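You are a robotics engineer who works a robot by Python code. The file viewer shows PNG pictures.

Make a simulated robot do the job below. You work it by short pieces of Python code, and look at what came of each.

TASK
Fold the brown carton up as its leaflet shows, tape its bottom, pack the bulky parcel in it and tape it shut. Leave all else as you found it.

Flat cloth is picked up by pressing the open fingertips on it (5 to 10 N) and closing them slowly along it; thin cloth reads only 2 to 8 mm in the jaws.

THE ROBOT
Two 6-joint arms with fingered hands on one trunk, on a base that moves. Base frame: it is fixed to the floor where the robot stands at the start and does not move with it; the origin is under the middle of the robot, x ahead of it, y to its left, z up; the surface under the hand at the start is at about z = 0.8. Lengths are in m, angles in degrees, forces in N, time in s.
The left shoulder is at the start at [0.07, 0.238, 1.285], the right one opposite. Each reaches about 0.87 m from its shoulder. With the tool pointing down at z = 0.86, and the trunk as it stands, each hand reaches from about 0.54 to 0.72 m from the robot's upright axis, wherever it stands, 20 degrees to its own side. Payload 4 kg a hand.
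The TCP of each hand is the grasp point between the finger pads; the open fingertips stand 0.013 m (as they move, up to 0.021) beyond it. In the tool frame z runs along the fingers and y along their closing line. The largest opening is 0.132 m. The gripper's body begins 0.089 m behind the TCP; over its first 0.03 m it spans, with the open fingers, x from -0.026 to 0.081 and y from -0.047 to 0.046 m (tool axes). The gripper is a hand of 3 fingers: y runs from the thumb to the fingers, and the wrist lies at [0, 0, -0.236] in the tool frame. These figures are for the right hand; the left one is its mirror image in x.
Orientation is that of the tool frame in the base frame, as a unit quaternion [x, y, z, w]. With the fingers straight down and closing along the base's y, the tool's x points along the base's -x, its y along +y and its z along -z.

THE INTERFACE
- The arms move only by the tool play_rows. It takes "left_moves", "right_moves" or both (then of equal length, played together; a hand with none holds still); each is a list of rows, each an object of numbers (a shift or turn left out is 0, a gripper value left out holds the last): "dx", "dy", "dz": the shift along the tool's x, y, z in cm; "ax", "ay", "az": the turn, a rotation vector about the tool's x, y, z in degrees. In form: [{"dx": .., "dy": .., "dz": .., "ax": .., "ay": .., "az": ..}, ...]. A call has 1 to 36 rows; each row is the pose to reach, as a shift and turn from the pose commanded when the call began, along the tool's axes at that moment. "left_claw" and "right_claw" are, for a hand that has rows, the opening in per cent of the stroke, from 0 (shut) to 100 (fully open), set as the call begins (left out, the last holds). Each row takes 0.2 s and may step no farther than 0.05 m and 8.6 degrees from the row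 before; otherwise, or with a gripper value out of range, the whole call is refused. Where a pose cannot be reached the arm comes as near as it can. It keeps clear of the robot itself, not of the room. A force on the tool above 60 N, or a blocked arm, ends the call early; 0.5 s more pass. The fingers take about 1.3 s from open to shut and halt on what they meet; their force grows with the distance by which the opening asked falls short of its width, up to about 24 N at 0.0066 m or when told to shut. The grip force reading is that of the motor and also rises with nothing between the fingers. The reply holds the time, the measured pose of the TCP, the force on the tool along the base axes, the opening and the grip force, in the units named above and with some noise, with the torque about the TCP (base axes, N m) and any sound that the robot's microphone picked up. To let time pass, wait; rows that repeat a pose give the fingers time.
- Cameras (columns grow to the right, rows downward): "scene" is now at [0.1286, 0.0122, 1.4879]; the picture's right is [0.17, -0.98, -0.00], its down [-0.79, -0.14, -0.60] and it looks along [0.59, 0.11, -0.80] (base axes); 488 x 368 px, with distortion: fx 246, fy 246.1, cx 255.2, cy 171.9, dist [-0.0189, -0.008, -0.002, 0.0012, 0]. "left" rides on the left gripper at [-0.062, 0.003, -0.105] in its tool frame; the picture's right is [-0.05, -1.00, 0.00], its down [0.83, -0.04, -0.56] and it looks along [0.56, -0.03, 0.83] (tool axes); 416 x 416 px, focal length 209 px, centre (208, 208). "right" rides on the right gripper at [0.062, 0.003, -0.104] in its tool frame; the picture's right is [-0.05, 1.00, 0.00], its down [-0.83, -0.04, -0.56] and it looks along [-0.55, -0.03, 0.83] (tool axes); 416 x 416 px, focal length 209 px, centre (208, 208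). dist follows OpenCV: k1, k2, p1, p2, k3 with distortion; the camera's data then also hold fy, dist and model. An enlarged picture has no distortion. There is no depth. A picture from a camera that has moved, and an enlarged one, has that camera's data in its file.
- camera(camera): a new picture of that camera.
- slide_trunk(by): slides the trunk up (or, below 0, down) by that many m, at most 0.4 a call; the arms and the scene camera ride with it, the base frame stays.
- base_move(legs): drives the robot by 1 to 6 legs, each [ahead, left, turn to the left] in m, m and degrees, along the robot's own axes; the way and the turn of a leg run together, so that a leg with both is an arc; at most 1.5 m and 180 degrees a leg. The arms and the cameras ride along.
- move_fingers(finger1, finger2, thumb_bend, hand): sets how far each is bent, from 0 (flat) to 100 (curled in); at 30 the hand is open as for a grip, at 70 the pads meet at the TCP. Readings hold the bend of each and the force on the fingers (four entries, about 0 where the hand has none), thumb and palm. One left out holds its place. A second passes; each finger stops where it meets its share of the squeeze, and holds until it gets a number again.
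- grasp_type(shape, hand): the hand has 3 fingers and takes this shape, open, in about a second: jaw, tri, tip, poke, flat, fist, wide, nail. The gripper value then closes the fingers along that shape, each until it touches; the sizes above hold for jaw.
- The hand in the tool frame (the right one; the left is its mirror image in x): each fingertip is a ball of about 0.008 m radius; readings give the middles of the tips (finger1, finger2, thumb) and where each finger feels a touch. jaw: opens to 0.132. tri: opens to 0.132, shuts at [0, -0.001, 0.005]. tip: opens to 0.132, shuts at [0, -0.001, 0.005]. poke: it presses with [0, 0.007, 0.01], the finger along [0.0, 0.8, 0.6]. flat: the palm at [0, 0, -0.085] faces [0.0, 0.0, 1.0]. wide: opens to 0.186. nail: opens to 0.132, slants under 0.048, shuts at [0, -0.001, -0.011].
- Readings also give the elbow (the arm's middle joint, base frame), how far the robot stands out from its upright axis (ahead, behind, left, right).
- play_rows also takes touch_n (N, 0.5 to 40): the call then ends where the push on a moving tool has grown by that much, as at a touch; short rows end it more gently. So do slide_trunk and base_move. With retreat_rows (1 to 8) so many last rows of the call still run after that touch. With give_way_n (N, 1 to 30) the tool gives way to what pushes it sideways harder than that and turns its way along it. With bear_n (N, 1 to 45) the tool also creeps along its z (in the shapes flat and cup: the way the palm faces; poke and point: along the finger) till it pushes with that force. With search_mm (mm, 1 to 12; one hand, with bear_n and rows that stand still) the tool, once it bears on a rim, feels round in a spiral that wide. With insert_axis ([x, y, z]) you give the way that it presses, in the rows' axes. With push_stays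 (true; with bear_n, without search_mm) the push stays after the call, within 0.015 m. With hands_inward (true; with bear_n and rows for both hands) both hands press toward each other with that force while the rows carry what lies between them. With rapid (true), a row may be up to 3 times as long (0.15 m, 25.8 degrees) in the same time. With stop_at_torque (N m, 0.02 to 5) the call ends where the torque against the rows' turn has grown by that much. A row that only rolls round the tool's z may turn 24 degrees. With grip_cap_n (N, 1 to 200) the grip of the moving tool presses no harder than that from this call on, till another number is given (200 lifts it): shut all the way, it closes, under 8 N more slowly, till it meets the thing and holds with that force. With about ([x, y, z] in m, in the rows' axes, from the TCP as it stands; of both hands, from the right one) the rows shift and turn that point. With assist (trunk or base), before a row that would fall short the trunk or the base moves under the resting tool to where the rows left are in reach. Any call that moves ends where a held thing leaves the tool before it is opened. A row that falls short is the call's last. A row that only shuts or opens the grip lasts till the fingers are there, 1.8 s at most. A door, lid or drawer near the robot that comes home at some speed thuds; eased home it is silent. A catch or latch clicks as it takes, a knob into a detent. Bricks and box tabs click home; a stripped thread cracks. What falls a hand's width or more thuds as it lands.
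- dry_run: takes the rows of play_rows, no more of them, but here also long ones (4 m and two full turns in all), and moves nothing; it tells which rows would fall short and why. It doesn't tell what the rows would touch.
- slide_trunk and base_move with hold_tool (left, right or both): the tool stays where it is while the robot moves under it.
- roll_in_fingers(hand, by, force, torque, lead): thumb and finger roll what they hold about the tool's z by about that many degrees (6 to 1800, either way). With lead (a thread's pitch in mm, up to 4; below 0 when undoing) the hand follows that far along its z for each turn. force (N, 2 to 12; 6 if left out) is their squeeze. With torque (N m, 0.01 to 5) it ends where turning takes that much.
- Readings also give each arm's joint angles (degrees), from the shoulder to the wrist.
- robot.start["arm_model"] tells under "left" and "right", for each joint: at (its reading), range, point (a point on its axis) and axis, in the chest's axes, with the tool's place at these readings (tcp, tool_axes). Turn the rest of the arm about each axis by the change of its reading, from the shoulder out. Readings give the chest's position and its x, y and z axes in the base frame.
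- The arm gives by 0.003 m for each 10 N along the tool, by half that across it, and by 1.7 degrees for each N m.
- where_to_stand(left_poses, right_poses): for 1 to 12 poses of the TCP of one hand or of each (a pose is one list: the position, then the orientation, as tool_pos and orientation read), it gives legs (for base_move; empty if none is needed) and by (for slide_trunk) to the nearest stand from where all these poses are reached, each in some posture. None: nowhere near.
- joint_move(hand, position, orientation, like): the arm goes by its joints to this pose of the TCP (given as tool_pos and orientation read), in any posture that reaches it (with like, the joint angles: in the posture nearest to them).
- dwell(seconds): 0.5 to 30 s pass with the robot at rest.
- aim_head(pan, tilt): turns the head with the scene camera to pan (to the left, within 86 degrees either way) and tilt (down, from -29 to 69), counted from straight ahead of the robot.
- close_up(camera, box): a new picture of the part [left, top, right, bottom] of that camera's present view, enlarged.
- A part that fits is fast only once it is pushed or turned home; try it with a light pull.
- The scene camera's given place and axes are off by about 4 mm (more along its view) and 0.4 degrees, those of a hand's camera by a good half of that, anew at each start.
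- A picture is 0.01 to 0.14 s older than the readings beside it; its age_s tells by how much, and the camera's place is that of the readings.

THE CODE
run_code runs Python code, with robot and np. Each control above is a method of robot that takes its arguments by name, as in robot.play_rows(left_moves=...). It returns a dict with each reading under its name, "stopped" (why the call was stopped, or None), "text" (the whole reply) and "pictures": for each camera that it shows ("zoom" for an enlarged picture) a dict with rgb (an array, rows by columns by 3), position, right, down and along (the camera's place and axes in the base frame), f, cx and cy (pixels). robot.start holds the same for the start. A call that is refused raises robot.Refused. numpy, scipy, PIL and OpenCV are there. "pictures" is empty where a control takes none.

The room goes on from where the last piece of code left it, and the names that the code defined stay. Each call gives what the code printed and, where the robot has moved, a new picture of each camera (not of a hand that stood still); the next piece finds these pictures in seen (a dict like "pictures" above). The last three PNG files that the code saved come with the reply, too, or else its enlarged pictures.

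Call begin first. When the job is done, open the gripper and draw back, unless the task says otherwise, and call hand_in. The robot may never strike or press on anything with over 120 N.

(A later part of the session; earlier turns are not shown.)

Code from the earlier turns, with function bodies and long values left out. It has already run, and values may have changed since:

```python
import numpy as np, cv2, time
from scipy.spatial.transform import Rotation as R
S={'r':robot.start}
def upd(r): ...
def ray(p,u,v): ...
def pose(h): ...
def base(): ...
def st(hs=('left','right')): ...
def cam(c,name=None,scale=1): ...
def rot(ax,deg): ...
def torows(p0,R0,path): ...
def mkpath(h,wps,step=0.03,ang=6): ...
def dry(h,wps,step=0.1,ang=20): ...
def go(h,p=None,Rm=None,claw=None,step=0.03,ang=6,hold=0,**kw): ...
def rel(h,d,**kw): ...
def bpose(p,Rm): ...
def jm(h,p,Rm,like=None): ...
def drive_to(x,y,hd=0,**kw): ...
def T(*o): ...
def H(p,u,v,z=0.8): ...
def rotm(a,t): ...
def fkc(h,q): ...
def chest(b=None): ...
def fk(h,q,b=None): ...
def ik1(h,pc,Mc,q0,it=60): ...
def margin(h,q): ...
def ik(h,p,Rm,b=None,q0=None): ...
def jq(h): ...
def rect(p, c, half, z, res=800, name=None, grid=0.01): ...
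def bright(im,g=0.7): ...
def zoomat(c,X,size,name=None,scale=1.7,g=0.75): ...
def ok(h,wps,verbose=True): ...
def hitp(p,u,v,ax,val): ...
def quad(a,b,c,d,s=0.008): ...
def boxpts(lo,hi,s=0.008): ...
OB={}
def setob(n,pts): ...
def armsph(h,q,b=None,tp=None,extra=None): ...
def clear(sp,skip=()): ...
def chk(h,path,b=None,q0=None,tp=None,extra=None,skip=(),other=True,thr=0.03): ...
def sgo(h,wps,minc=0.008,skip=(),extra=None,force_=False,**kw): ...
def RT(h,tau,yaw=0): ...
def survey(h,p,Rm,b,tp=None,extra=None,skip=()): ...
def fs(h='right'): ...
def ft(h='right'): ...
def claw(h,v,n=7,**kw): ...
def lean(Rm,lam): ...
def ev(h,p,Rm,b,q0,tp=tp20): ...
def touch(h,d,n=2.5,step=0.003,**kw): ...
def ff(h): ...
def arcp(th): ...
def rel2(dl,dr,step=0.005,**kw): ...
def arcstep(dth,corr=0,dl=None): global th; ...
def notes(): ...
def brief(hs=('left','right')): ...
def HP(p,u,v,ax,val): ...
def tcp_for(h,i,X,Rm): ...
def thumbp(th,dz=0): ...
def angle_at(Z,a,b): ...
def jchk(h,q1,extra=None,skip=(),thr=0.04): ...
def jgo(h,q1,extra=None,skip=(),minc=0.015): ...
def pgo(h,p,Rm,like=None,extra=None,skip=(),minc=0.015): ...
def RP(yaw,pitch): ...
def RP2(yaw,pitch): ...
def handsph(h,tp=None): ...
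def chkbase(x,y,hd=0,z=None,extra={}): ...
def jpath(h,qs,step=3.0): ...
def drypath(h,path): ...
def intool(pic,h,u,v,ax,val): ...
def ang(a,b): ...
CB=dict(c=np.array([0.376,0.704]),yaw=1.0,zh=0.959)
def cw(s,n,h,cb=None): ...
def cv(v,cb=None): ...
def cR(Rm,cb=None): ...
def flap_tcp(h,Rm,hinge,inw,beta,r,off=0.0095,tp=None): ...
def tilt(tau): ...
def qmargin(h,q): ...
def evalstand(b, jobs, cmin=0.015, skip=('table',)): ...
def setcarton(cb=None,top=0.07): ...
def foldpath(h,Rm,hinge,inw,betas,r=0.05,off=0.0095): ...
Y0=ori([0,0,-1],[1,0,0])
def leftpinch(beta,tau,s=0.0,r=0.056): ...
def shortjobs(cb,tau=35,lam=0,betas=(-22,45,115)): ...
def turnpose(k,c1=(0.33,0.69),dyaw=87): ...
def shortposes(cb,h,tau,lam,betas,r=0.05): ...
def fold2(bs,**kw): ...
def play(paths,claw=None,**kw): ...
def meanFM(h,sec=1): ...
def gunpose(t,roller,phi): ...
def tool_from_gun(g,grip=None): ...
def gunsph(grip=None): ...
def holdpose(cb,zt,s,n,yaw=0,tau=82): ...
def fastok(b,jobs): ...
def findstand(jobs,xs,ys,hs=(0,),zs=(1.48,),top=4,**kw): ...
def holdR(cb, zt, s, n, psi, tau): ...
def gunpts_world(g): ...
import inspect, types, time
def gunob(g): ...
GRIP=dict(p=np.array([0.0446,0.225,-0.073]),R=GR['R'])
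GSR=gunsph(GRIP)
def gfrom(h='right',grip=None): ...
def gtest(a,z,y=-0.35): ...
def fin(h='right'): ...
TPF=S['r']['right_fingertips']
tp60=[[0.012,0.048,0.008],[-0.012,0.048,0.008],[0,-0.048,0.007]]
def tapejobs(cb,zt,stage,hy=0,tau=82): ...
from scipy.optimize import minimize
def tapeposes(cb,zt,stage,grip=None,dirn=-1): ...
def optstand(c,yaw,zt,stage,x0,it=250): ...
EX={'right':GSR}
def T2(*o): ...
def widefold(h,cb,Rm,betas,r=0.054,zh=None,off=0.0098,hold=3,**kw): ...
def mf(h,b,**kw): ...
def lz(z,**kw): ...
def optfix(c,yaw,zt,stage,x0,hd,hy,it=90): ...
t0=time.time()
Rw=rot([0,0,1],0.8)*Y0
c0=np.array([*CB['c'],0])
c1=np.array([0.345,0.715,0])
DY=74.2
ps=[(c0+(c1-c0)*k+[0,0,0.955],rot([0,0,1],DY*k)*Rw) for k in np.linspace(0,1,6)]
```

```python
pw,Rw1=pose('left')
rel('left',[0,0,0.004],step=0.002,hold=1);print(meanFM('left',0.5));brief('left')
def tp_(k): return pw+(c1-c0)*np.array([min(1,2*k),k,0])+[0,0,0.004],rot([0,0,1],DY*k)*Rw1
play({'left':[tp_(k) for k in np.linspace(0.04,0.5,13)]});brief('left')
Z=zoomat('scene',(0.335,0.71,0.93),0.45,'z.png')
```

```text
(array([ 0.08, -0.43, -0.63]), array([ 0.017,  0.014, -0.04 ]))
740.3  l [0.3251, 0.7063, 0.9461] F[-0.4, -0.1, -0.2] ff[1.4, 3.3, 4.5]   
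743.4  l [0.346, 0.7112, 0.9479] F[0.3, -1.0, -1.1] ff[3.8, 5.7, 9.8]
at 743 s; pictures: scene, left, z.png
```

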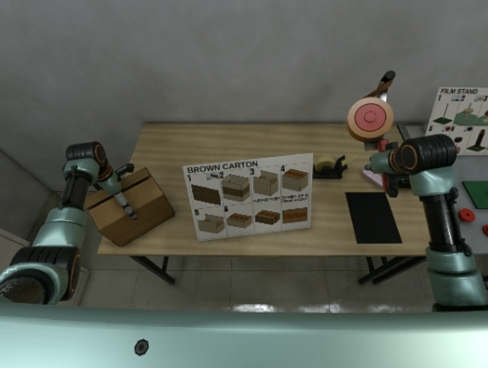

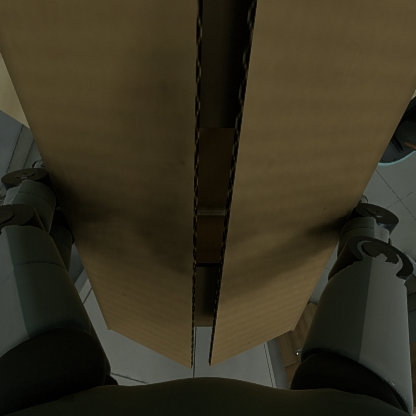

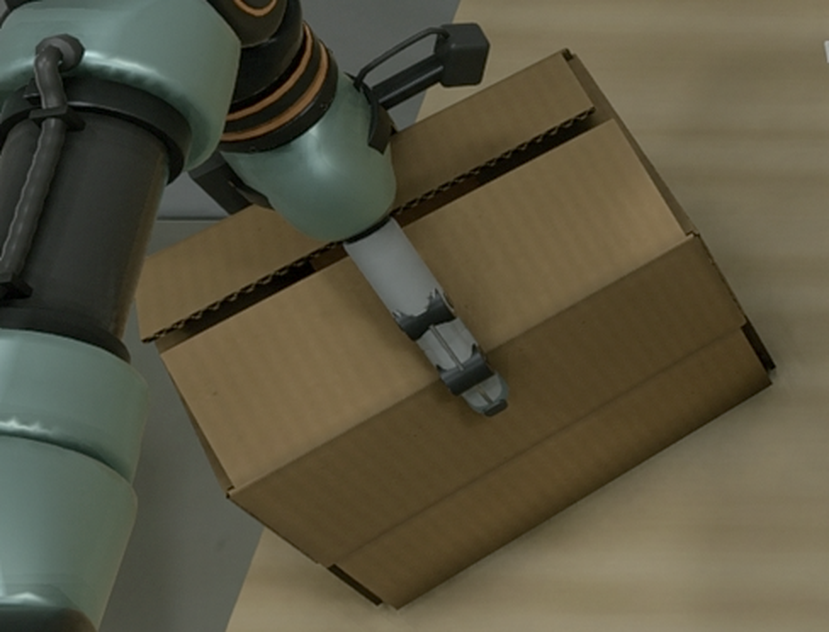

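```python
play({'left':[tp_(k) for k in np.linspace(0.54,1,13)]});brief('left')
touch('left',[0,0,-0.008],n=1.5,step=0.002);brief('left')
claw('left',100,n=6);brief('left')
rel('left',[0,0,0.1],step=0.015);brief('left')
Z=zoomat('scene',(0.345,0.715,0.93),0.45,'z.png')
L1=cam('left','l.png',2);L1['scale']=2
```

```text
746.5  l [0.3454, 0.7127, 0.9491] F[0.4, 0.1, -0.2] ff[3.2, 7.0, 10.4]   
747.7  l [0.3467, 0.7134, 0.947] F[0.6, -0.5, -0.3] ff[2.8, 6.7, 9.8]  stopped in row 3 (left hand): the force on the tool changed by as much 
750.4  l [0.3452, 0.7144, 0.946] F[-0.5, 0.1, 0.4] ff[0.1, 0.0, 0.0]   
752.3  l [0.3441, 0.7133, 1.0459] F[-0.6, 0.1, -0.3] ff[0.0, 0.0, 0.0]
at 752 s; pictures: scene, left, z.png, l.png
```

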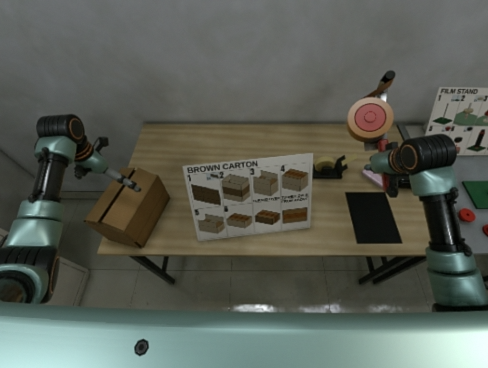

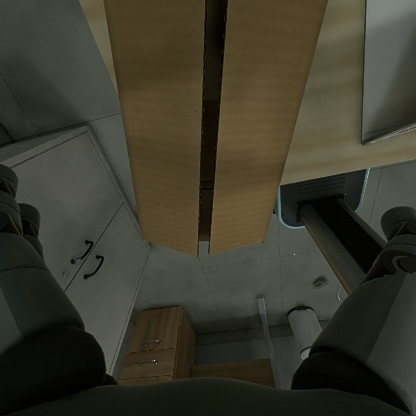

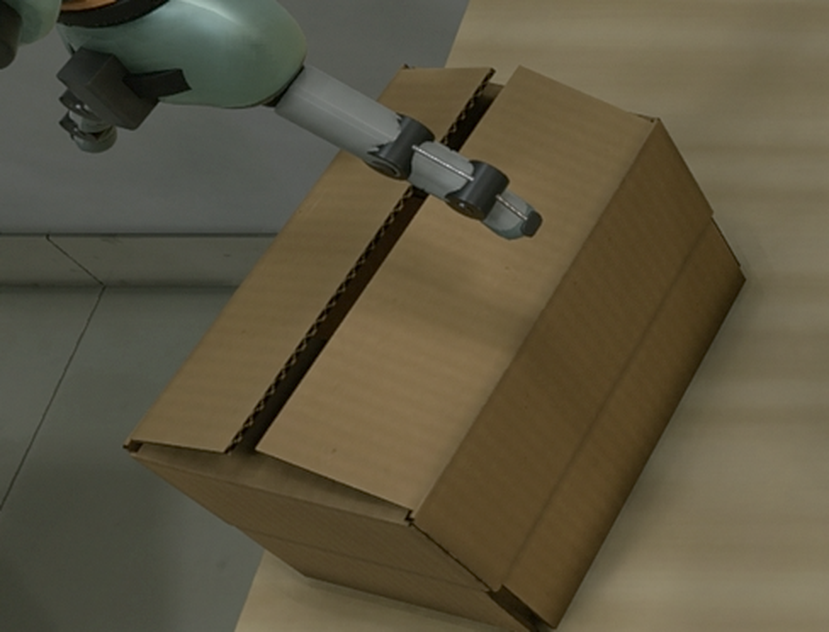

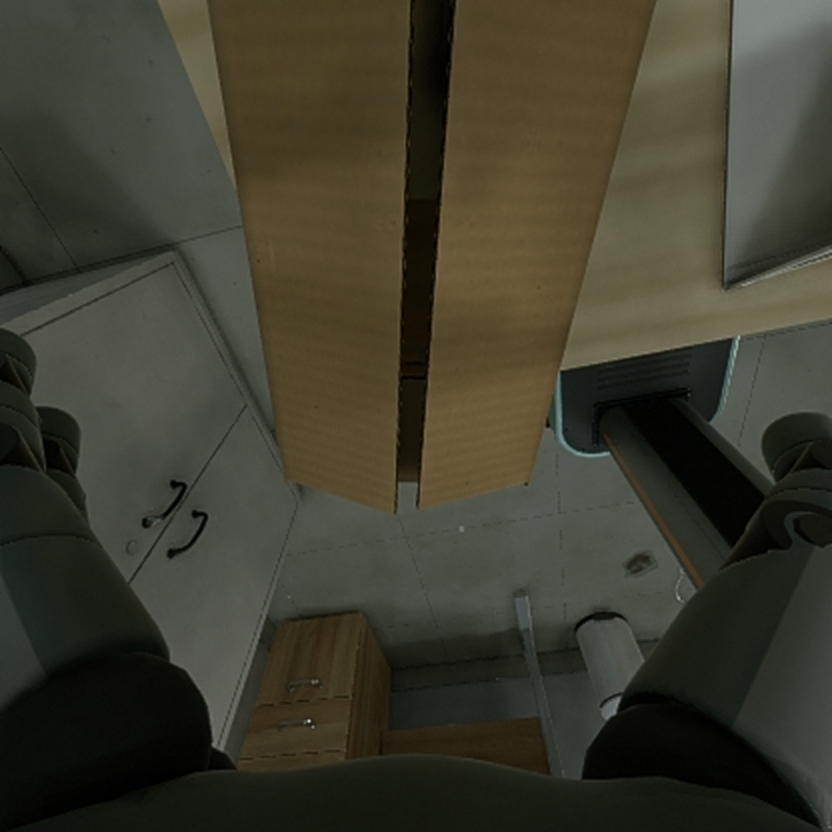

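```python
def fitbox(P):
    # P: near-left, near-right, far-right, far-left
    P=np.array(P)[:,:2];c=P.mean(0);dl=(P[2]+P[3]-P[0]-P[1])/2;dw=(P[0]+P[3]-P[1]-P[2])/2
    print('centre',c.round(4),'long',ang([0,0],dl),'wide',ang([0,0],dw));return c,ang([0,0],dl)[0]
P=[HP(Z,u,v,2,0.961) for u,v in ((124,448),(412,522),(660,118),(405,66))];print(P)
c,yw=fitbox(P)
print([HP(L1,u,v,2,0.963) for u,v in ((285,482),(530,483),(207,0),(657,0))])
CB['c']=c;CB['yaw']=yw;setcarton(top=0.035)
upd(robot.grasp_type(shape='jaw',hand='left'));claw('left',60,n=5,grip_cap_n=200)
b=base()
PL=(np.array([b[0]+0.52,b[1]+0.33,1.17]),lean(tilt(-45)*Y0,25))
sgo('left',[(pose('left')[0]+[0,0,0.07],lean(rot([0,0,1],40)*Y0,20)),PL]);st(('left',))
```

```text
[array([0.2615, 0.8106, 0.961 ]), array([0.2278, 0.6705, 0.961 ]), array([0.4413, 0.6114, 0.961 ]), array([0.4731, 0.7513, 0.961 ])]
centre [0.3509 0.711 ] long (np.float64(-15.6), np.float64(0.2206)) wide (np.float64(76.8), np.float64(0.1438))
[array([0.2541, 0.8136, 0.963 ]), array([0.2227, 0.6697, 0.963 ]), array([0.457 , 0.7596, 0.963 ]), array([0.4262, 0.6159, 0.963 ])]
t 760.0 stopped None base [-0.174, 0.264, 0.0] chest z 1.4833
  left [0.3481, 0.5915, 1.1709] x [0.3, 0.7, -0.65] y [0.91, -0.0, 0.42] z [0.3, -0.71, -0.64] F [-0.0, -0.8, -0.6] M [0.04, -0.02, 0.01] gap 0.0792 gf 0.1 ff [0.1, 0.0, 0.0, 0.0, 0.0, 0.0] J [9.9, 49.2, 0.0, 91.7, 95.3, -79.4, -9.4]
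at 760 s; pictures: scene, left
```

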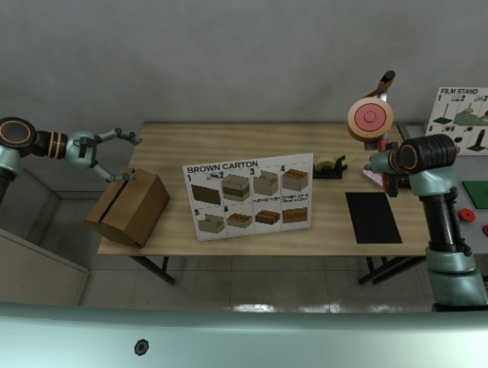

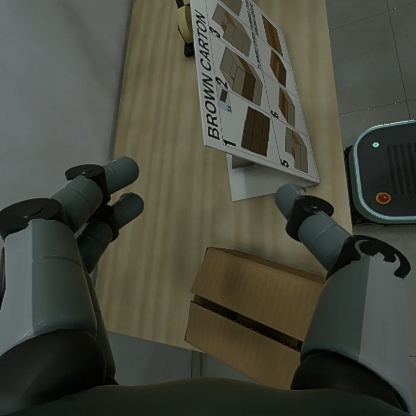

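```python
CB['c']=np.array([0.347,0.712]);CB['yaw']=-15.3
def tapeposes(cb,zt,stage,grip=None,dirn=-1):
    t=dirn*cv([1,0,0],cb);c=np.array([*cb['c'],zt]);P=lambda s,h:c+t*s+[0,0,h]
    L={0:[(P(-0.15,0.05),84),(P(-0.15,-0.05),86),(P(-0.125,-0.05),90),(P(-0.125,0.012),88),(P(-0.07,0.012),78)],
       1:[(P(-0.07,0.012),78),(P(0.02,0.012),62),(P(0.02,0.012),75)],
       2:[(P(0.02,0.012),62),(P(0.125,0.012),35),(P(0.125,-0.055),25),(P(0.125,-0.055),65)]}[stage]
    return [tool_from_gun(gunpose(t,p,f),grip) for p,f in L]
def tapejobs(cb,zt,stage,hy=0,tau=82):
    n=-0.018 if stage<2 else 0.05
    Rm=cR(rot([0,0,1],hy)*tilt(-tau)*Y0,cb);X=cw(-0.085,n,0,cb);X[2]=zt+0.008
    p=X-Rm.apply(tp60[0])
    return [('right',tapeposes(cb,zt,stage),[20,20,0,90,90,-80,-90],TPF,GSR),('left',[(p,Rm)],[20,20,0,90,90,-80,0],tp60,None)]
OB.pop('carton',None);t0=time.time()
for hd in (-12,-4):
    for hy in (0,12):
        a=np.radians(hd)
        for stage,back in ((0,0.5),(1,0.6),(2,0.68)):
            optfix(CB['c'],CB['yaw'],0.964,stage,[c[0]-back*np.cos(a),c[1]-back*np.sin(a)+0.06,1.3],hd,hy)
print(time.time()-t0)
```

```text
-15.3 hd -12 hy 0 stage 0 score 10.8 [-0.171, 0.812, 1.154] [[85, -7, 0, 26, 86, -81, 15], [55, -11, 0, 79, 77, -86, 33], [8, 0, 0, 120, 86, -97, 39]]
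-15.3 hd -12 hy 0 stage 1 score 6.1 [-0.252, 0.876, 1.38] [[65, -3, 0, 18, 89, -84, -19], [33, -5, 0, 75, 84, -85, 4], [17, -5, 0, 65, 77, -90, -7]]
-15.3 hd -12 hy 0 stage 2 score 22.1 [-0.396, 0.99, 1.173] [[75, 4, 0, 35, 91, -90, -9], [47, 5, 0, 78, 93, -88, 10], [58, -6, 0, 34, 79, -89, 3]]
-15.3 hd -12 hy 12 stage 0 score 1.7 [-0.122, 0.813, 1.37] [[50, -7, 0, 55, 84, -83, 9], [27, -11, 0, 87, 78, -86, 12], [-18, -5, 0, 106, 78, -82, -1]]
-15.3 hd -12 hy 12 stage 1 score 2.7 [-0.269, 0.856, 1.326] [[71, -5, 0, 15, 89, -82, -16], [39, -8, 0, 75, 80, -85, 10], [9, -5, 0, 87, 76, -82, 7]]
-15.3 hd -12 hy 12 stage 2 score 16.1 [-0.391, 0.985, 1.324] [[64, 3, 0, 28, 91, -90, -26], [35, 4, 0, 69, 93, -88, -11], [46, -6, 0, 29, 81, -74, -13]]
-15.3 hd -4 hy 0 stage 0 score 11.7 [-0.2, 0.753, 1.238] [[71, -4, 0, 39, 83, -76, 15], [45, -9, 0, 82, 74, -80, 26], [11, 1, 0, 100, 87, -103, 20]]
-15.3 hd -4 hy 0 stage 1 score 10.7 [-0.301, 0.819, 1.339] [[66, 0, 0, 23, 90, -79, -13], [38, -3, 0, 76, 83, -79, 9], [31, -6, 0, 52, 76, -97, -7]]
-15.3 hd -4 hy 0 stage 2 score 17.3 [-0.366, 0.919, 1.233] [[50, 8, 0, 72, 92, -83, 5], [29, 8, 0, 97, 91, -80, 12], [55, -8, 0, 29, 77, -94, -6]]
-15.3 hd -4 hy 12 stage 0 score 6.8 [-0.174, 0.757, 1.353] [[55, -4, 0, 49, 84, -77, 8], [31, -8, 0, 83, 77, -79, 14], [-5, -1, 0, 98, 80, -90, 3]]
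-15.3 hd -4 hy 12 stage 1 score 6.6 [-0.301, 0.803, 1.349] [[67, -2, 0, 19, 90, -77, -16], [37, -5, 0, 75, 81, -78, 8], [19, -6, 0, 68, 77, -87, -2]]
-15.3 hd -4 hy 12 stage 2 score 15.8 [-0.408, 0.923, 1.258] [[56, 7, 0, 55, 92, -83, -6], [33, 7, 0, 84, 92, -81, 3], [53, -8, 0, 28, 78, -81, -7]]
24.59607720375061
at 760 s; pictures: none, as the robot has not moved
```

```python
setcarton(top=0.035)
print(chkbase(-0.215,0.765,-3,extra=EX))
drive_to(-0.215,0.765,-3);print(base());fin()
TT=-cv([1,0,0]);ZS=0.964
def GP(s,h,phi,n=0): return gunpose(TT,np.array([*CB['c'],ZS])+TT*s+cv([0,n,0])+[0,0,h],phi)
wps=[tool_from_gun(GP(-0.12,0.26,0)),tool_from_gun(GP(-0.08,0.16,60))]
p,Rm=pose('right');print(p,wps[0][0],wps[1][0])
print(chk('right',mkpath('right',wps,0.02,8),extra=GSR),dry('right',wps).split('\n')[0])
```

```text
{}
[-0.212037    0.76682386 -3.5       ]
    [0.4, 13.5, 0.1, 0.0, 0.0, 12.6] [[0.0122, -0.0319, -0.079], [-0.0116, -0.0315, -0.079], [0.0001, 0.0072, -0.005]] [[0.0109, -0.0017, -0.057], [-0.013, -0.0012, -0.0548], None]
[0.30550817 0.41652731 1.1195    ] [0.2649842  0.81011936 1.2686    ] [0.37217039 0.78079654 1.34115572]
{'err': np.float64(0.0), 'marg': np.float64(6.0), 'q': [27.0, -8.0, 0.0, 91.0, 76.0, -80.0, -1.0], 'near': {}} right hand would fall short: row 5, 6, 7, 8 (row 5: the arm would meet the robot's body; short by 0.043 m and 9.0 degrees; another posture of the arm reaches the last pose; with assist the robot looks for a place from which the rows are in reach)
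at 764 s; pictures: scene, right, left
```

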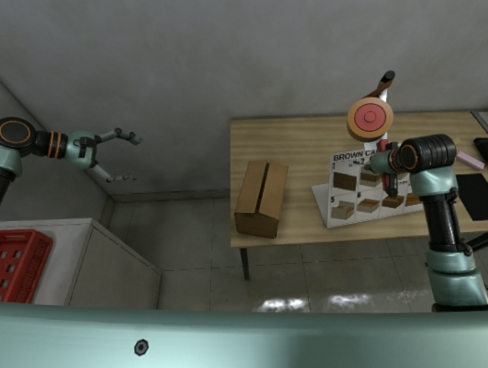

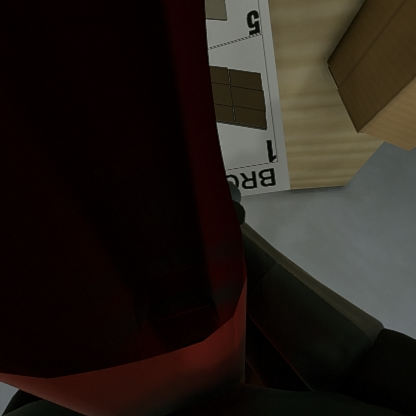

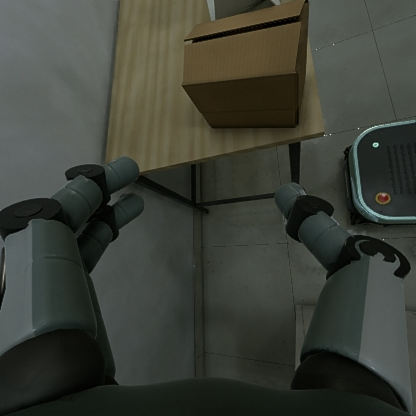

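```python
wps=[tool_from_gun(GP(-0.16,0.27,10,-0.13)),tool_from_gun(GP(-0.15,0.14,65,-0.02))]
print(chk('right',mkpath('right',wps,0.02,8),extra=GSR),dry('right',wps).split('\n')[0])
sgo('right',wps,extra=GSR,step=0.02,ang=4)
print(meanFM('right',0.5));fin();st(('right',))
g=gfrom();print(g[0])
Z=zoomat('scene',g[0]+g[1].apply([0.03,0.1,0]),0.42,'z.png')
```

```text
{'err': np.float64(0.0), 'marg': np.float64(21.7), 'q': [42.0, -1.0, 0.0, 65.0, 85.0, -78.0, -8.0], 'near': {}} every row is in reach
(array([-0.26, -0.4 , -4.02]), array([0.357, 0.117, 0.01 ]))
    [9.9, 0.6, 0.0, 0.0, 0.1, 12.9] [[0.0122, -0.0319, -0.079], [-0.0116, -0.0315, -0.079], [0.0001, 0.0072, -0.005]] [[0.0118, 0.001, -0.0559], [-0.0106, -0.0022, -0.0569], None]
t 774.1 stopped None base [-0.212, 0.767, -3.5] chest z 1.4827
  right [0.4533, 0.7387, 1.3256] x [-0.41, 0.12, 0.91] y [0.87, -0.24, 0.42] z [0.26, 0.96, -0.0] F [-0.2, 0.1, -4.7] M [0.36, 0.12, 0.01] gap 0.0001 gf 0.0 ff [9.9, 0.6, 0.0, 0.0, 0.1, 12.9] J [41.1, -1.5, 0.0, 66.7, 84.8, -77.9, -7.0]
[0.48681656 0.6528084  1.10323001]
at 774 s; pictures: scene, right, z.png
```

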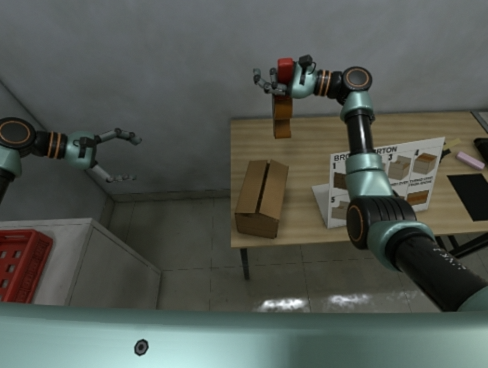

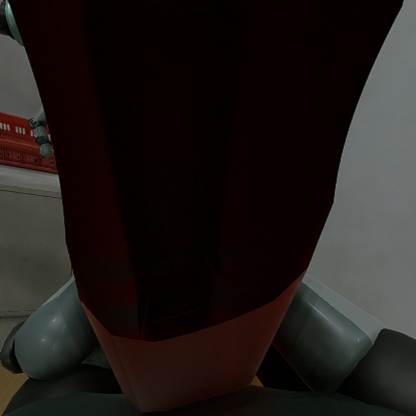

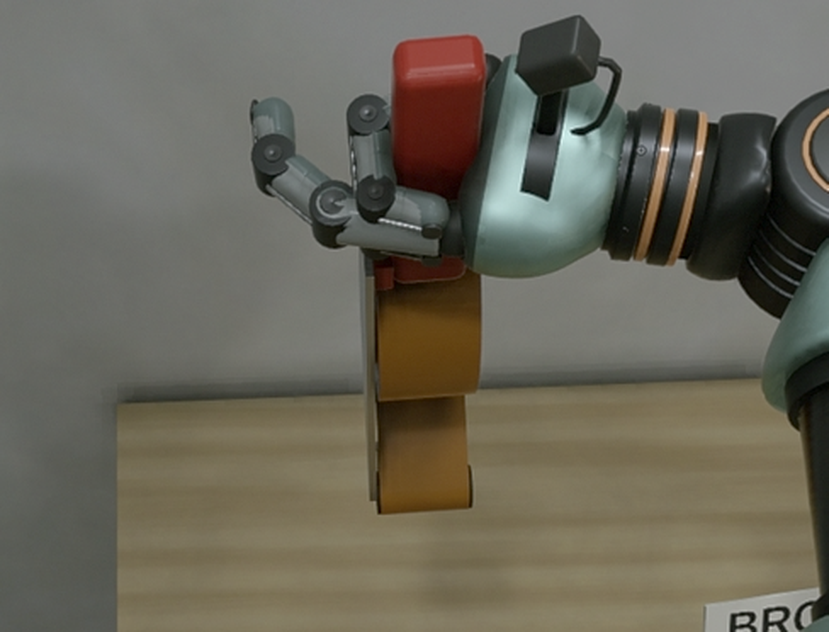

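```python
b=base()
print(chkbase(b[0],b[1],b[2],1.29,extra=EX))
p_before=pose('right')
upd(robot.slide_trunk(by=1.29-S['r']['chest position'][2],hold_tool='right'));print(S['r']['stopped'],pose('right')[0]-p_before[0],S['r']['chest position'])
wpl=[(np.array([0.40,0.97,1.03]),rot([0,0,1],15)*tilt(-100)*Y0)]
print(chk('left',mkpath('left',wpl,0.02,8)),dry('left',wpl).split('\n')[0])
st()
```

```text
{'right:leaflet': 0.031, 'right:carton': 0.004}
None [-4.06579995e-04  6.85033401e-05  3.60000000e-03] [-0.5008, 0.6223, 1.2922]
{'err': np.float64(0.0), 'marg': np.float64(28.4), 'q': [27.0, 24.0, 0.0, 55.0, 122.0, -86.0, -6.0], 'near': {}} every row is in reach
t 777.6 stopped None base [-0.212, 0.767, -3.5] chest z 1.2922
  left [0.326, 1.0691, 0.9784] x [0.34, 0.68, -0.64] y [0.91, -0.05, 0.42] z [0.25, -0.73, -0.64] F [-0.6, 0.6, -1.2] M [0.03, -0.03, 0.0] gap 0.0792 gf 0.1 ff [0.0, 0.0, 0.1, 0.0, 0.1, 0.1] J [9.6, 49.3, 0.0, 91.8, 95.3, -79.1, -9.4]
  right [0.4529, 0.7388, 1.3292] x [-0.41, 0.11, 0.91] y [0.87, -0.24, 0.42] z [0.26, 0.96, -0.0] F [0.7, -0.1, -4.5] M [0.31, 0.11, -0.06] gap 0.0001 gf 0.0 ff [10.2, 0.7, 0.0, 0.0, 0.0, 13.0] J [57.3, -1.6, 0.0, 74.0, 80.3, -80.6, 16.7]
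at 778 s; pictures: scene, left
```

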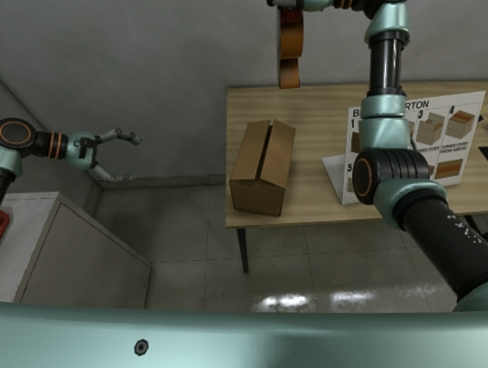

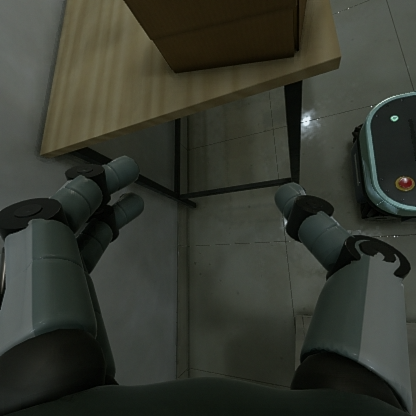

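```python
upd(robot.aim_head(pan=0,tilt=42))
sgo('right',[tool_from_gun(GP(-0.165,0.05,84))],extra=GSR,step=0.015,ang=4)
wpl=[(np.array([0.44,0.93,1.03]),rot([0,0,1],10)*tilt(-115)*Y0)]
sgo('left',wpl,claw=100)
g=gfrom();print(g[0],meanFM('right',0.5));fin()
Z=zoomat('scene',g[0]+g[1].apply([0.0,0.02,0]),0.36,'z.png')
L1=cam('left','l.png',2);L1['scale']=2
```

```text
DRY left hand would fall short: row 6 (row 6: the arm is stretched; short by 0.022 m and 8.0 degrees; the last pose is in reach with the trunk moved by -0.15 m; with assist the robot looks for a place from which the rows are in reach)
{'err': np.float64(0.021), 'marg': np.float64(8.8), 'q': [43.0, 15.0, 0.0, 25.0, 125.0, -100.0, -18.0], 'near': {}}
Traceback (most recent call last):
  File "code168", line 4, in <module>
    sgo('left',wpl,claw=100)
    ~~~^^^^^^^^^^^^^^^^^^^^^
  File "code20", line 59, in sgo
    if not force_ and (bad or not ok(h,wps)): print(c); raise RuntimeError('not safe / reachable')
                                                        ^^^^^^^^^^^^^^^^^^^^^^^^^^^^^^^^^^^^^^^^^^
RuntimeError: not safe / reachable
at 781 s; pictures: scene, right
```

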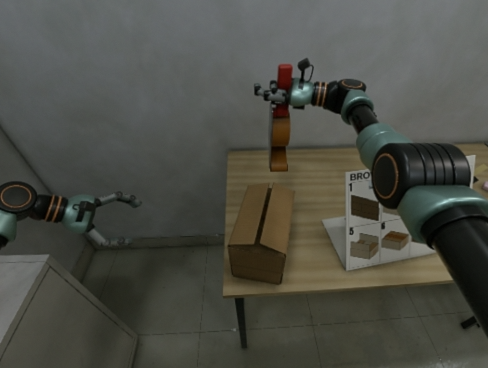

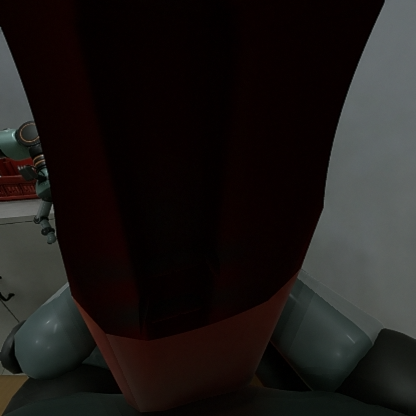

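```python
wpl=[(np.array([0.42,0.90,1.07]),rot([0,0,1],14)*tilt(-112)*Y0)]
sgo('left',wpl,claw=100)
g=gfrom();print(g[0],meanFM('right',0.5));fin()
Z=zoomat('scene',g[0]+g[1].apply([0.0,0.02,0]),0.36,'z.png')
L1=cam('left','l.png',2);L1['scale']=2
```

```text
[0.5073476  0.66705803 1.01093878] (array([ 0.2 ,  0.06, -3.8 ]), array([ 0.293, -0.03 ,  0.02 ]))
    [8.5, 0.8, 0.1, 0.0, 0.0, 12.8] [[0.0122, -0.0319, -0.079], [-0.0116, -0.0315, -0.079], [0.0001, 0.0072, -0.005]] [[0.0111, 0.0012, -0.0568], [-0.0108, -0.0022, -0.056], None]
at 785 s; pictures: scene, left, z.png, l.png
```

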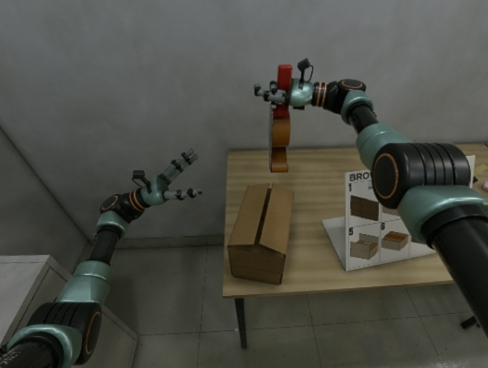

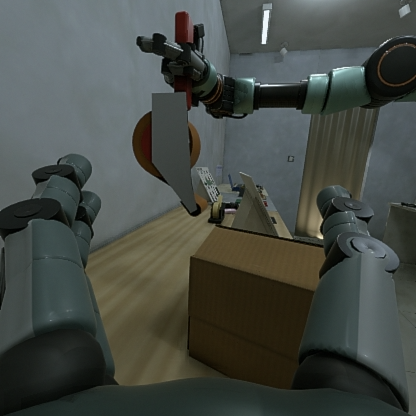

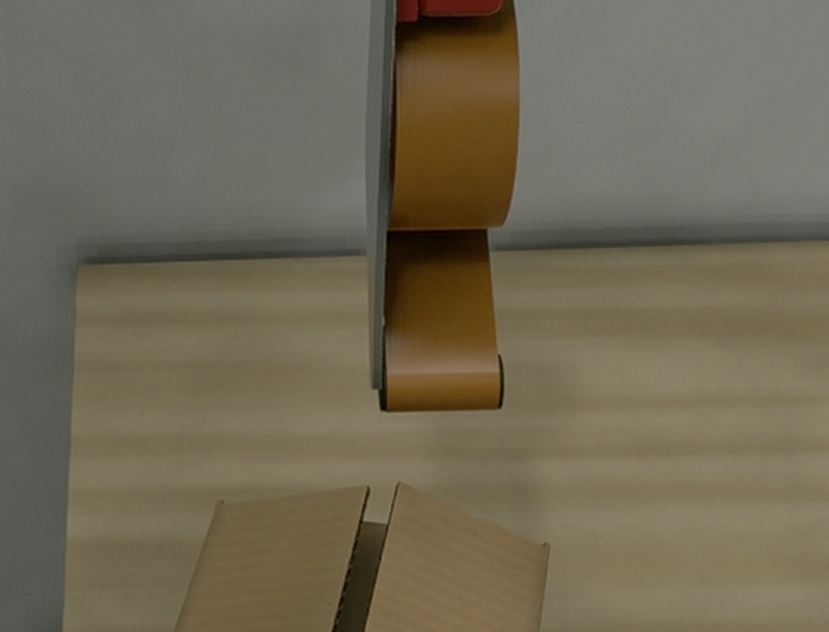

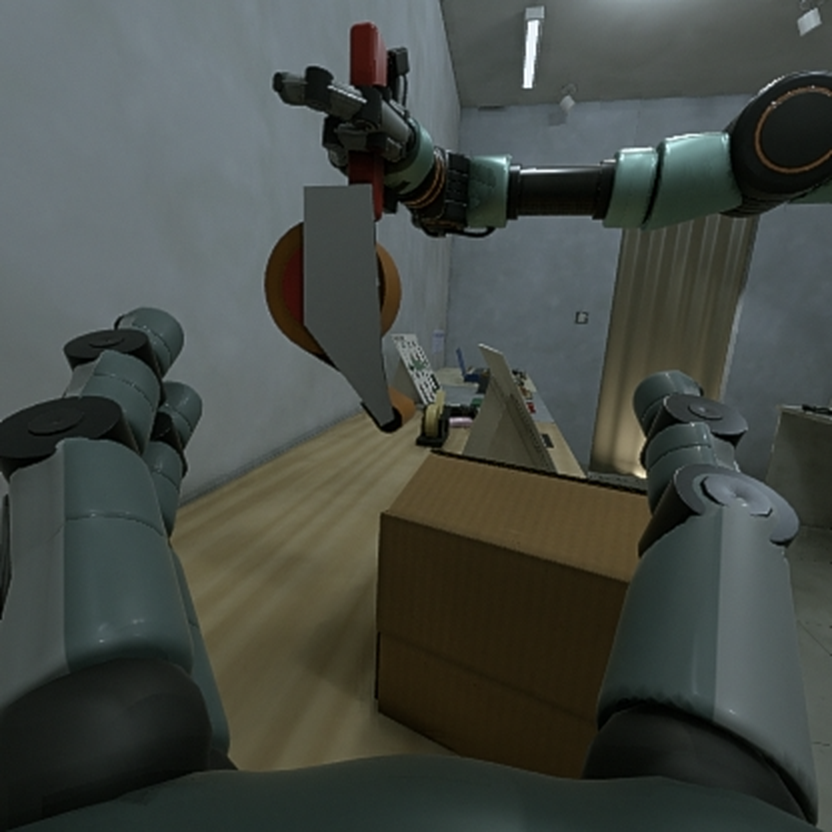

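```python
LZ=zoomat('left',g[0]+g[1].apply([0.03,0.08,-0.02]),0.27,'lz.png',scale=2,g=0.6)
LZ2=zoomat('left',g[0]+g[1].apply([0.0,0.01,0]),0.1,'lz2.png',scale=2,g=0.55)
Z=zoomat('scene',g[0]+g[1].apply([0.02,0.09,0]),0.36,'z.png',scale=2,g=0.6)
```

```text
at 785 s; pictures: lz.png, lz2.png, z.png
```

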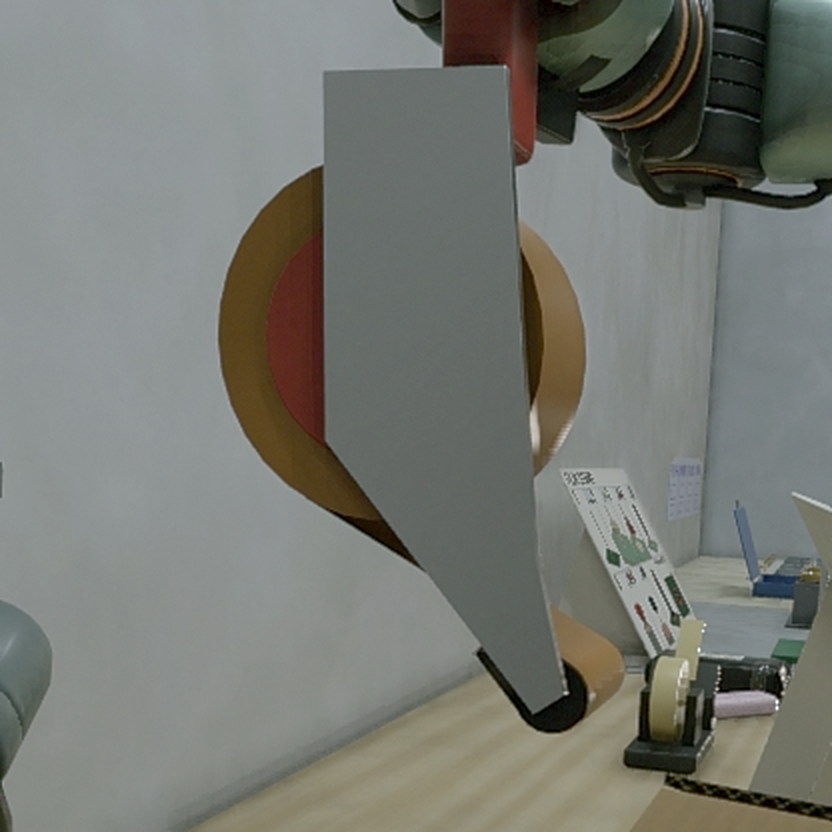

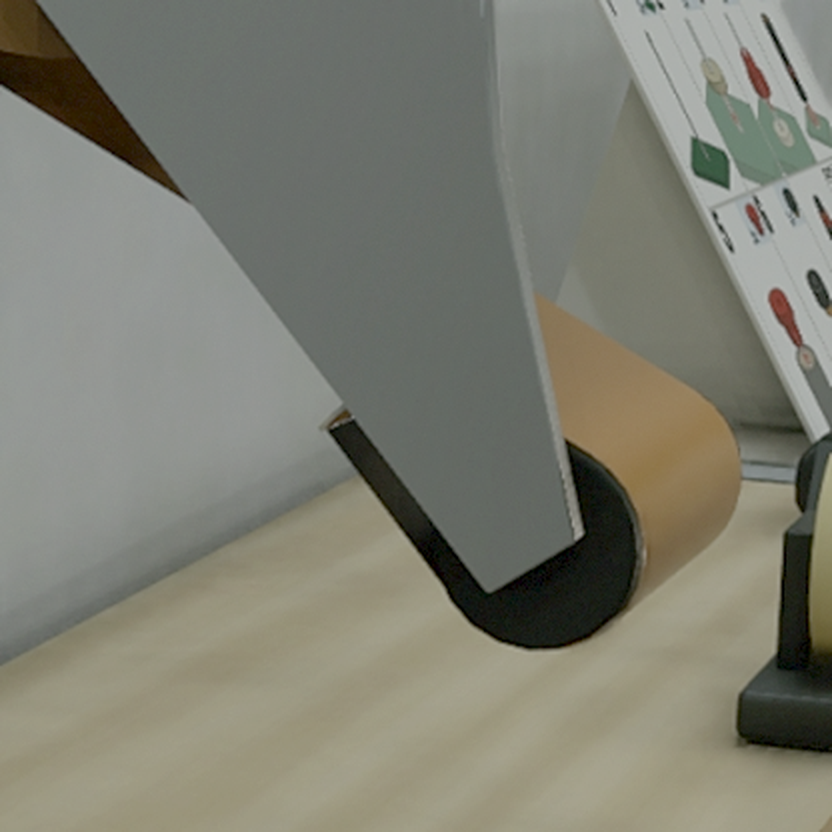

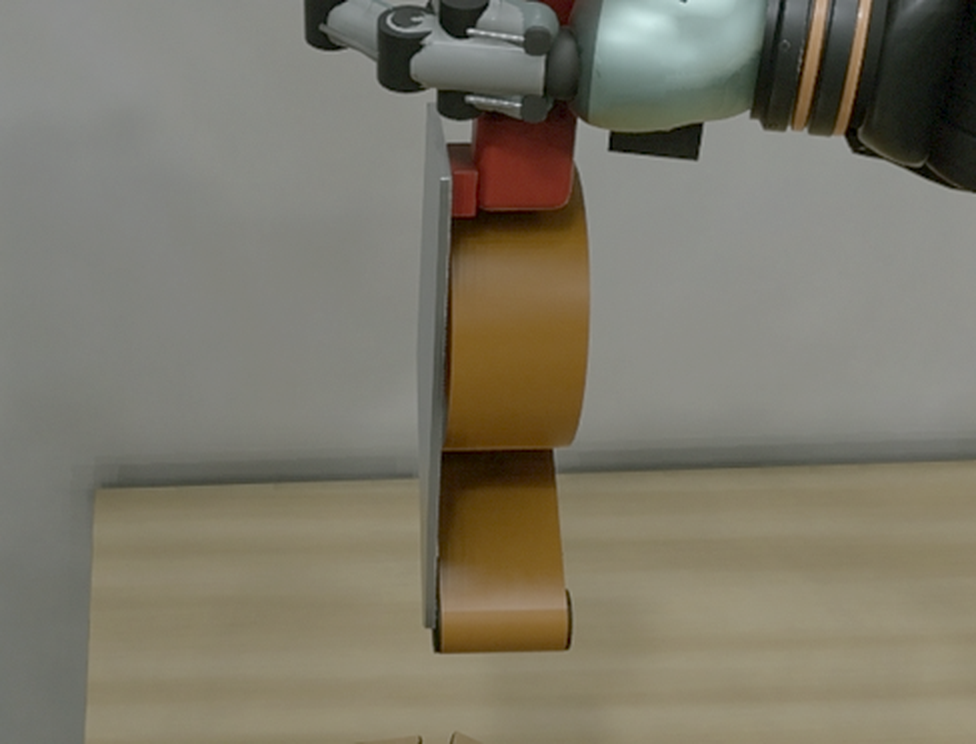

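```python
pA=T2((LZ,507,66),(Z,441,179));pB=T2((LZ,324,72),(Z,428,103));rL=T2((LZ2,541,545),(Z,434,620));rR=T2((LZ2,655,475),(Z,567,620));pC=T2((LZ2,575,542),(Z,426,628))
g=gfrom()
for nm,q in (('rear -u',pA),('rear +u',pB),('roller L',rL),('roller R',rR),('front',pC)): print(nm,q,g[1].inv().apply(q[0]-g[0]).round(4))
nrm=np.cross(pB[0]-pA[0],pC[0]-pA[0]);nrm/=np.linalg.norm(nrm);print('plate normal in gun frame',g[1].inv().apply(nrm).round(3),'roller axis',g[1].inv().apply((rR[0]-rL[0])/np.linalg.norm(rR[0]-rL[0])).round(3))
def onplane(pic,u,v,p0,n):
    s=pic.get('scale',1);o,d=ray(pic,u/s,v/s);return o+d*((p0-o)@n)/(d@n)
for nm,pic,u,v in (('A',LZ,507,66),('B',LZ,324,72),('kink+u',LZ,326,442),('kink-u',LZ,536,545),('f1',LZ2,575,542),('f2',LZ2,489,593),('blade',LZ2,322,428)):
    print(nm,g[1].inv().apply(onplane(pic,u,v,pA[0],nrm)-g[0]).round(4))
```

```text
rear -u (array([0.5044, 0.6883, 1.1912]), [0.0005, 0.0005]) [ 0.0102  0.1803 -0.0194]
rear +u (array([0.5606, 0.6874, 1.1906]), [0.0011, 0.0011]) [ 0.0643  0.1742 -0.0334]
roller L (array([0.4868, 0.6844, 1.0113]), [0.0008, 0.0008]) [-0.0239  0.003  -0.0111]
roller R (array([0.4863, 0.6329, 1.0098]), [0.0004, 0.0004]) [-0.011   0.0001  0.0387]
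front (array([0.4816, 0.6881, 1.0125]), [0.0004, 0.0004]) [-0.0297  0.0048 -0.0133]
plate normal in gun frame [-0.247  0.022 -0.969] roller axis [ 0.25  -0.055  0.967]
A [ 0.0106  0.1808 -0.0195]
B [ 0.0651  0.1752 -0.0335]
kink+u [ 0.055   0.0696 -0.0334]
kink-u [-0.015   0.0489 -0.016 ]
f1 [-0.03    0.0045 -0.0132]
f2 [-0.0211 -0.0033 -0.0157]
blade [ 0.0003  0.0118 -0.0208]
at 785 s; pictures: none, as the robot has not moved
```

```python
def setgrip(origin,a,w,h='right'):
    global GRIP,GSR,EX
    w=w/np.linalg.norm(w);a=a-(a@w)*w;a/=np.linalg.norm(a);u=np.cross(a,w)
    Rg=R.from_matrix(np.stack([u,a,w],1));p,Rm=pose(h)
    GRIP=dict(p=Rg.inv().apply(p-origin),R=Rg.inv()*Rm);GSR=gunsph(GRIP);EX={h:GSR};return origin,Rg
k1=onplane(LZ,326,442,pA[0],nrm);k0=onplane(LZ,324,72,pA[0],nrm)
wv=-nrm;org=rL[0]+wv*0.026
g=setgrip(org,k0-k1,wv);print(g[0],GRIP['p'],GRIP['R'].as_matrix().round(3))
for nm,pic,u,v in (('A',LZ,507,66),('B',LZ,324,72),('kink+u',LZ,326,442),('kink-u',LZ,536,545),('f1',LZ2,575,542),('f2',LZ2,489,593)):
    print(nm,g[1].inv().apply(onplane(pic,u,v,pA[0],nrm)-g[0]).round(4))
print('blade',g[1].inv().apply(onplane(LZ2,322,428,org-wv*0.025,nrm)-g[0]).round(4))
print('phi now',np.degrees(np.arctan2(g[1].apply([0,1,0])[2],g[1].apply([0,1,0])@TT)))
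def holdL(s,n,dz=0,hy=0,tau=83,cb=None,zt=None):
    cb=cb or CB;zt=ZS if zt is None else zt
    Rm=cR(rot([0,0,1],hy)*tilt(-tau)*Y0,cb);X=cw(s,n,0,cb);X[2]=zt+0.008+dz
    return X-Rm.apply(tp60[0]),Rm
b=[*base(),S['r']['chest position'][2]]
for hy in (-10,0,10):
    jobs=[('right',tapeposes(CB,ZS,0)+[tool_from_gun(GP(-0.02,0.012,75))],jq('right'),TPF,GSR),('left',[holdL(-0.03,-0.018,0.05,hy),holdL(-0.03,-0.018,0,hy)],[20,20,0,90,90,-80,0],tp60,None)]
    print(hy,evalstand(b,jobs,skip=('table','carton')))
    out=findstand(jobs,np.arange(-0.27,-0.15,0.02),np.arange(0.72,0.84,0.02),(-3.5,),(1.29,),top=2,skip=('table','carton'))
```

```text
[0.48638456 0.65840345 1.0113821 ] [ 0.06072742  0.22765969 -0.07400938] [[-0.093  0.964  0.248]
 [ 0.995  0.096  0.002]
 [-0.022  0.247 -0.969]]
A [ 0.0187  0.1803 -0.0296]
B [ 0.0754  0.18   -0.0296]
kink+u [ 0.0754  0.0739 -0.0296]
kink-u [ 0.0054  0.0466 -0.0296]
f1 [-0.0055  0.0009 -0.0296]
f2 [ 0.0044 -0.006  -0.0296]
blade [ 0.0266  0.0102 -0.025 ]
phi now 89.68476862407351
-10 (np.float64(-100.06310459968445), None)
0 (np.float64(-100.06310459968445), None)
10 (np.float64(-100.06310459968445), None)
at 785 s; pictures: none, as the robot has not moved
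```

```python
q=jq('right');print(q,b)
for p,Rm in tapeposes(CB,ZS,0)+[tool_from_gun(GP(-0.02,0.012,75))]:
    q,e=ik('right',p,Rm,b,q);print(p.round(3),Rm.apply([0,0,1]).round(2),q.round(),round(e,4),round(qmargin('right',q),1))
print(pose('right')[0],pose('right')[1].apply([0,0,1]))
```

```text
[ 81.4  -1.    0.    9.2  89.8 -77.   -5.5] [np.float64(-0.21203700401590092), np.float64(0.766823864344323), np.float64(-3.5), 1.289]
[0.547 0.734 1.247] [0.49 0.87 0.03] [ 170.   -3.    0.    2.  107. -111. -172.] 1.0631 -10.0
[0.554 0.732 1.145] [0.49 0.87 0.02] [ 170.   -6.    0.    2.   61.  -88. -172.] 1.003 -10.0
[0.546 0.734 1.142] [0.49 0.87 0.  ] [ 170.   -6.    0.    2.  110.  -79. -172.] 1.1792 -10.0
[0.538 0.736 1.206] [0.49 0.87 0.01] [ 170.   -7.    0.    2.   66. -106. -172.] 0.9334 -10.0
[0.446 0.762 1.211] [0.49 0.87 0.05] [ 170.  -11.    0.    2.  100.  -75. -172.] 1.0561 -10.0
[0.386 0.778 1.212] [0.49 0.87 0.07] [ 170.  -16.    0.    2.   79. -114. -172.] 0.8752 -10.0
[0.547189   0.73217013 1.2391    ] [ 2.63512790e-01  9.64655840e-01 -3.46711882e-04]
at 785 s; pictures: none, as the robot has not moved
```

```python
QR0=[60,0,0,50,88,-75,10];QL0=[20,0,0,90,80,-90,10]
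for hy in (-10,0,10):
    jobs=[('right',tapeposes(CB,ZS,0)+[tool_from_gun(GP(-0.02,0.012,75))],QR0,TPF,GSR),('left',[holdL(-0.03,-0.018,0.05,hy),holdL(-0.03,-0.018,0,hy)],QL0,tp60,None)]
    print(hy,evalstand(b,jobs,skip=('table','carton')))
    out=findstand(jobs,np.arange(-0.27,-0.15,0.02),np.arange(0.72,0.86,0.02),(-3.5,-9),(1.29,),top=3,skip=('table','carton'))
```

```text
-10 (np.float64(-5.033074957107344), [[[58, -4, 0, 55, 77, -63, 13], [55, -4, 0, 41, 85, -61, -2], [52, -4, 0, 47, 83, -61, 5], [53, -4, 0, 57, 77, -63, 15], [35, -9, 0, 88, 68, -66, 18], [26, -15, 0, 103, 62, -71, 19]], [[31, -4, 0, 70, 84, -111, 9], [31, -3, 0, 61, 81, -110, 0]]])
5.2 [-0.21, 0.8, -3.5, 1.29] [[[58, -1, 0, 55, 80, -65, 13], [26, -8, 0, 104, 68, -70, 21]], [[31, -8, 0, 69, 80, -110, 9], [31, -7, 0, 60, 77, -108, -1]]]
4.9 [-0.21, 0.82, -3.5, 1.29] [[[58, 2, 0, 54, 82, -66, 13], [26, -4, 0, 104, 72, -69, 21]], [[32, -10, 0, 67, 77, -109, 8], [32, -9, 0, 58, 75, -107, -1]]]
3.8 [-0.19, 0.84, -9.0, 1.29] [[[59, -3, 0, 52, 81, -69, 11], [26, -9, 0, 103, 71, -74, 20]], [[25, -7, 0, 79, 80, -106, 13], [24, -6, 0, 71, 78, -105, 4]]]
0 (np.float64(-5.033074957107344), [[[58, -4, 0, 55, 77, -63, 13], [55, -4, 0, 41, 85, -61, -2], [52, -4, 0, 47, 83, -61, 5], [53, -4, 0, 57, 77, -63, 15], [35, -9, 0, 88, 68, -66, 18], [26, -15, 0, 103, 62, -71, 19]], [[23, -4, 0, 83, 83, -103, 15], [22, -3, 0, 75, 81, -102, 6]]])
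3.7 [-0.21, 0.8, -3.5, 1.29] [[[58, -1, 0, 55, 80, -65, 13], [26, -8, 0, 104, 68, -70, 21]], [[23, -8, 0, 82, 78, -102, 14], [22, -8, 0, 74, 77, -100, 5]]]
1.3 [-0.19, 0.84, -9.0, 1.29] [[[59, -3, 0, 52, 81, -69, 11], [26, -9, 0, 103, 71, -74, 20]], [[17, -8, 0, 91, 77, -98, 17], [16, -7, 0, 83, 77, -96, 8]]]
0.9 [-0.19, 0.8, -3.5, 1.29] [[[53, 0, 0, 64, 79, -66, 18], [23, -9, 0, 108, 67, -71, 22]], [[19, -9, 0, 87, 77, -103, 15], [18, -8, 0, 80, 76, -101, 7]]]
10 (np.float64(-5.033074957107344), [[[58, -4, 0, 55, 77, -63, 13], [55, -4, 0, 41, 85, -61, -2], [52, -4, 0, 47, 83, -61, 5], [53, -4, 0, 57, 77, -63, 15], [35, -9, 0, 88, 68, -66, 18], [26, -15, 0, 103, 62, -71, 19]], [[15, -5, 0, 93, 79, -94, 19], [14, -4, 0, 86, 79, -93, 10]]])
-1.2 [-0.21, 0.78, -3.5, 1.29] [[[57, -3, 0, 55, 78, -64, 14], [25, -12, 0, 103, 65, -71, 20]], [[15, -7, 0, 93, 77, -94, 18], [14, -6, 0, 86, 77, -93, 10]]]
-2.6 [-0.21, 0.8, -3.5, 1.29] [[[58, -1, 0, 55, 80, -65, 13], [26, -8, 0, 104, 68, -70, 21]], [[15, -10, 0, 93, 73, -94, 18], [14, -9, 0, 85, 74, -92, 9]]]
-2.6 [-0.19, 0.82, -9.0, 1.29] [[[59, -5, 0, 53, 79, -67, 12], [26, -13, 0, 103, 67, -75, 19]], [[9, -8, 0, 101, 75, -90, 20], [7, -7, 0, 94, 76, -88, 12]]]
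at 785 s; pictures: none, as the robot has not moved
```

```python
def opt4(jobf,x0,it=200,skip=('table','carton'),sc_=(0.04,0.04,8,0.04,8)):
    sc_=np.array(sc_)
    def f(x):
        v=np.array(x0)+x*sc_
        s,info=evalstand(v[:4],jobf(v[4]),skip=skip);f.info=info
        return (-s if info is not None else 99+(-99-s)*1000)+max(0,abs(v[4])-15)
    r=minimize(f,np.zeros(5),method='Nelder-Mead',options=dict(maxfev=it,initial_simplex=np.vstack([np.zeros(5),np.eye(5)])))
    s=-f(r.x);v=np.array(x0)+r.x*sc_
    print('score',round(s,1),v.round(3).tolist(),f.info and [[qs[0],qs[-1]] for qs in f.info]);return v
jf1=lambda hy:[('right',tapeposes(CB,ZS,0)[1:]+[tool_from_gun(GP(-0.025,0.012,78))],QR0,TPF,GSR),('left',[holdL(-0.03,-0.018,0,hy)],QL0,tp60,None)]
jf2=lambda hy:[('right',[tool_from_gun(GP(-0.025,0.012,78))]+tapeposes(CB,ZS,2),QR0,TPF,GSR),('left',[holdL(-0.06,0.05,0,hy,tau=75)],QL0,tp60,None)]
for x0 in ([-0.21,0.8,-3.5,1.29,-5],[-0.24,0.72,8,1.3,0],[-0.22,0.62,20,1.3,5]): opt4(jf1,x0)
for x0 in ([-0.33,0.92,-5,1.29,-5],[-0.35,0.8,8,1.25,0]): opt4(jf2,x0)
```

```text
score 12.2 [-0.218, 0.794, -0.153, 1.37, -8.159] [[[56, 3, 0, 25, 97, -63, -20], [21, -2, 0, 95, 77, -63, 11]], [[43, -8, 0, 24, 71, -101, -24], [43, -8, 0, 24, 71, -101, -24]]]
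score 12.9 [-0.259, 0.725, 6.817, 1.335, 1.641] [[[59, 4, 0, 25, 97, -57, -16], [26, -3, 0, 94, 70, -58, 18]], [[46, -8, 0, 26, 73, -100, -19], [46, -8, 0, 26, 73, -100, -19]]]
score 12.9 [-0.284, 0.627, 18.456, 1.251, 10.472] [[[55, 9, 0, 49, 85, -49, 8], [34, 0, 0, 99, 55, -55, 36]], [[55, -11, 0, 25, 74, -102, -11], [55, -11, 0, 25, 74, -102, -11]]]
score 19.2 [-0.313, 1.006, -14.664, 1.25, -11.187] [[[69, 3, 0, 31, 92, -78, -6], [22, 7, 0, 102, 94, -74, 3]], [[54, -6, 0, 34, 71, -96, -4], [54, -6, 0, 34, 71, -96, -4]]]
score 15.4 [-0.409, 0.889, 1.436, 1.14, 12.634] [[[81, 10, 0, 27, 87, -68, 2], [34, 10, 0, 105, 79, -64, 23]], [[67, -13, 0, 27, 70, -85, 7], [67, -13, 0, 27, 70, -85, 7]]]
at 785 s; pictures: none, as the robot has not moved
```

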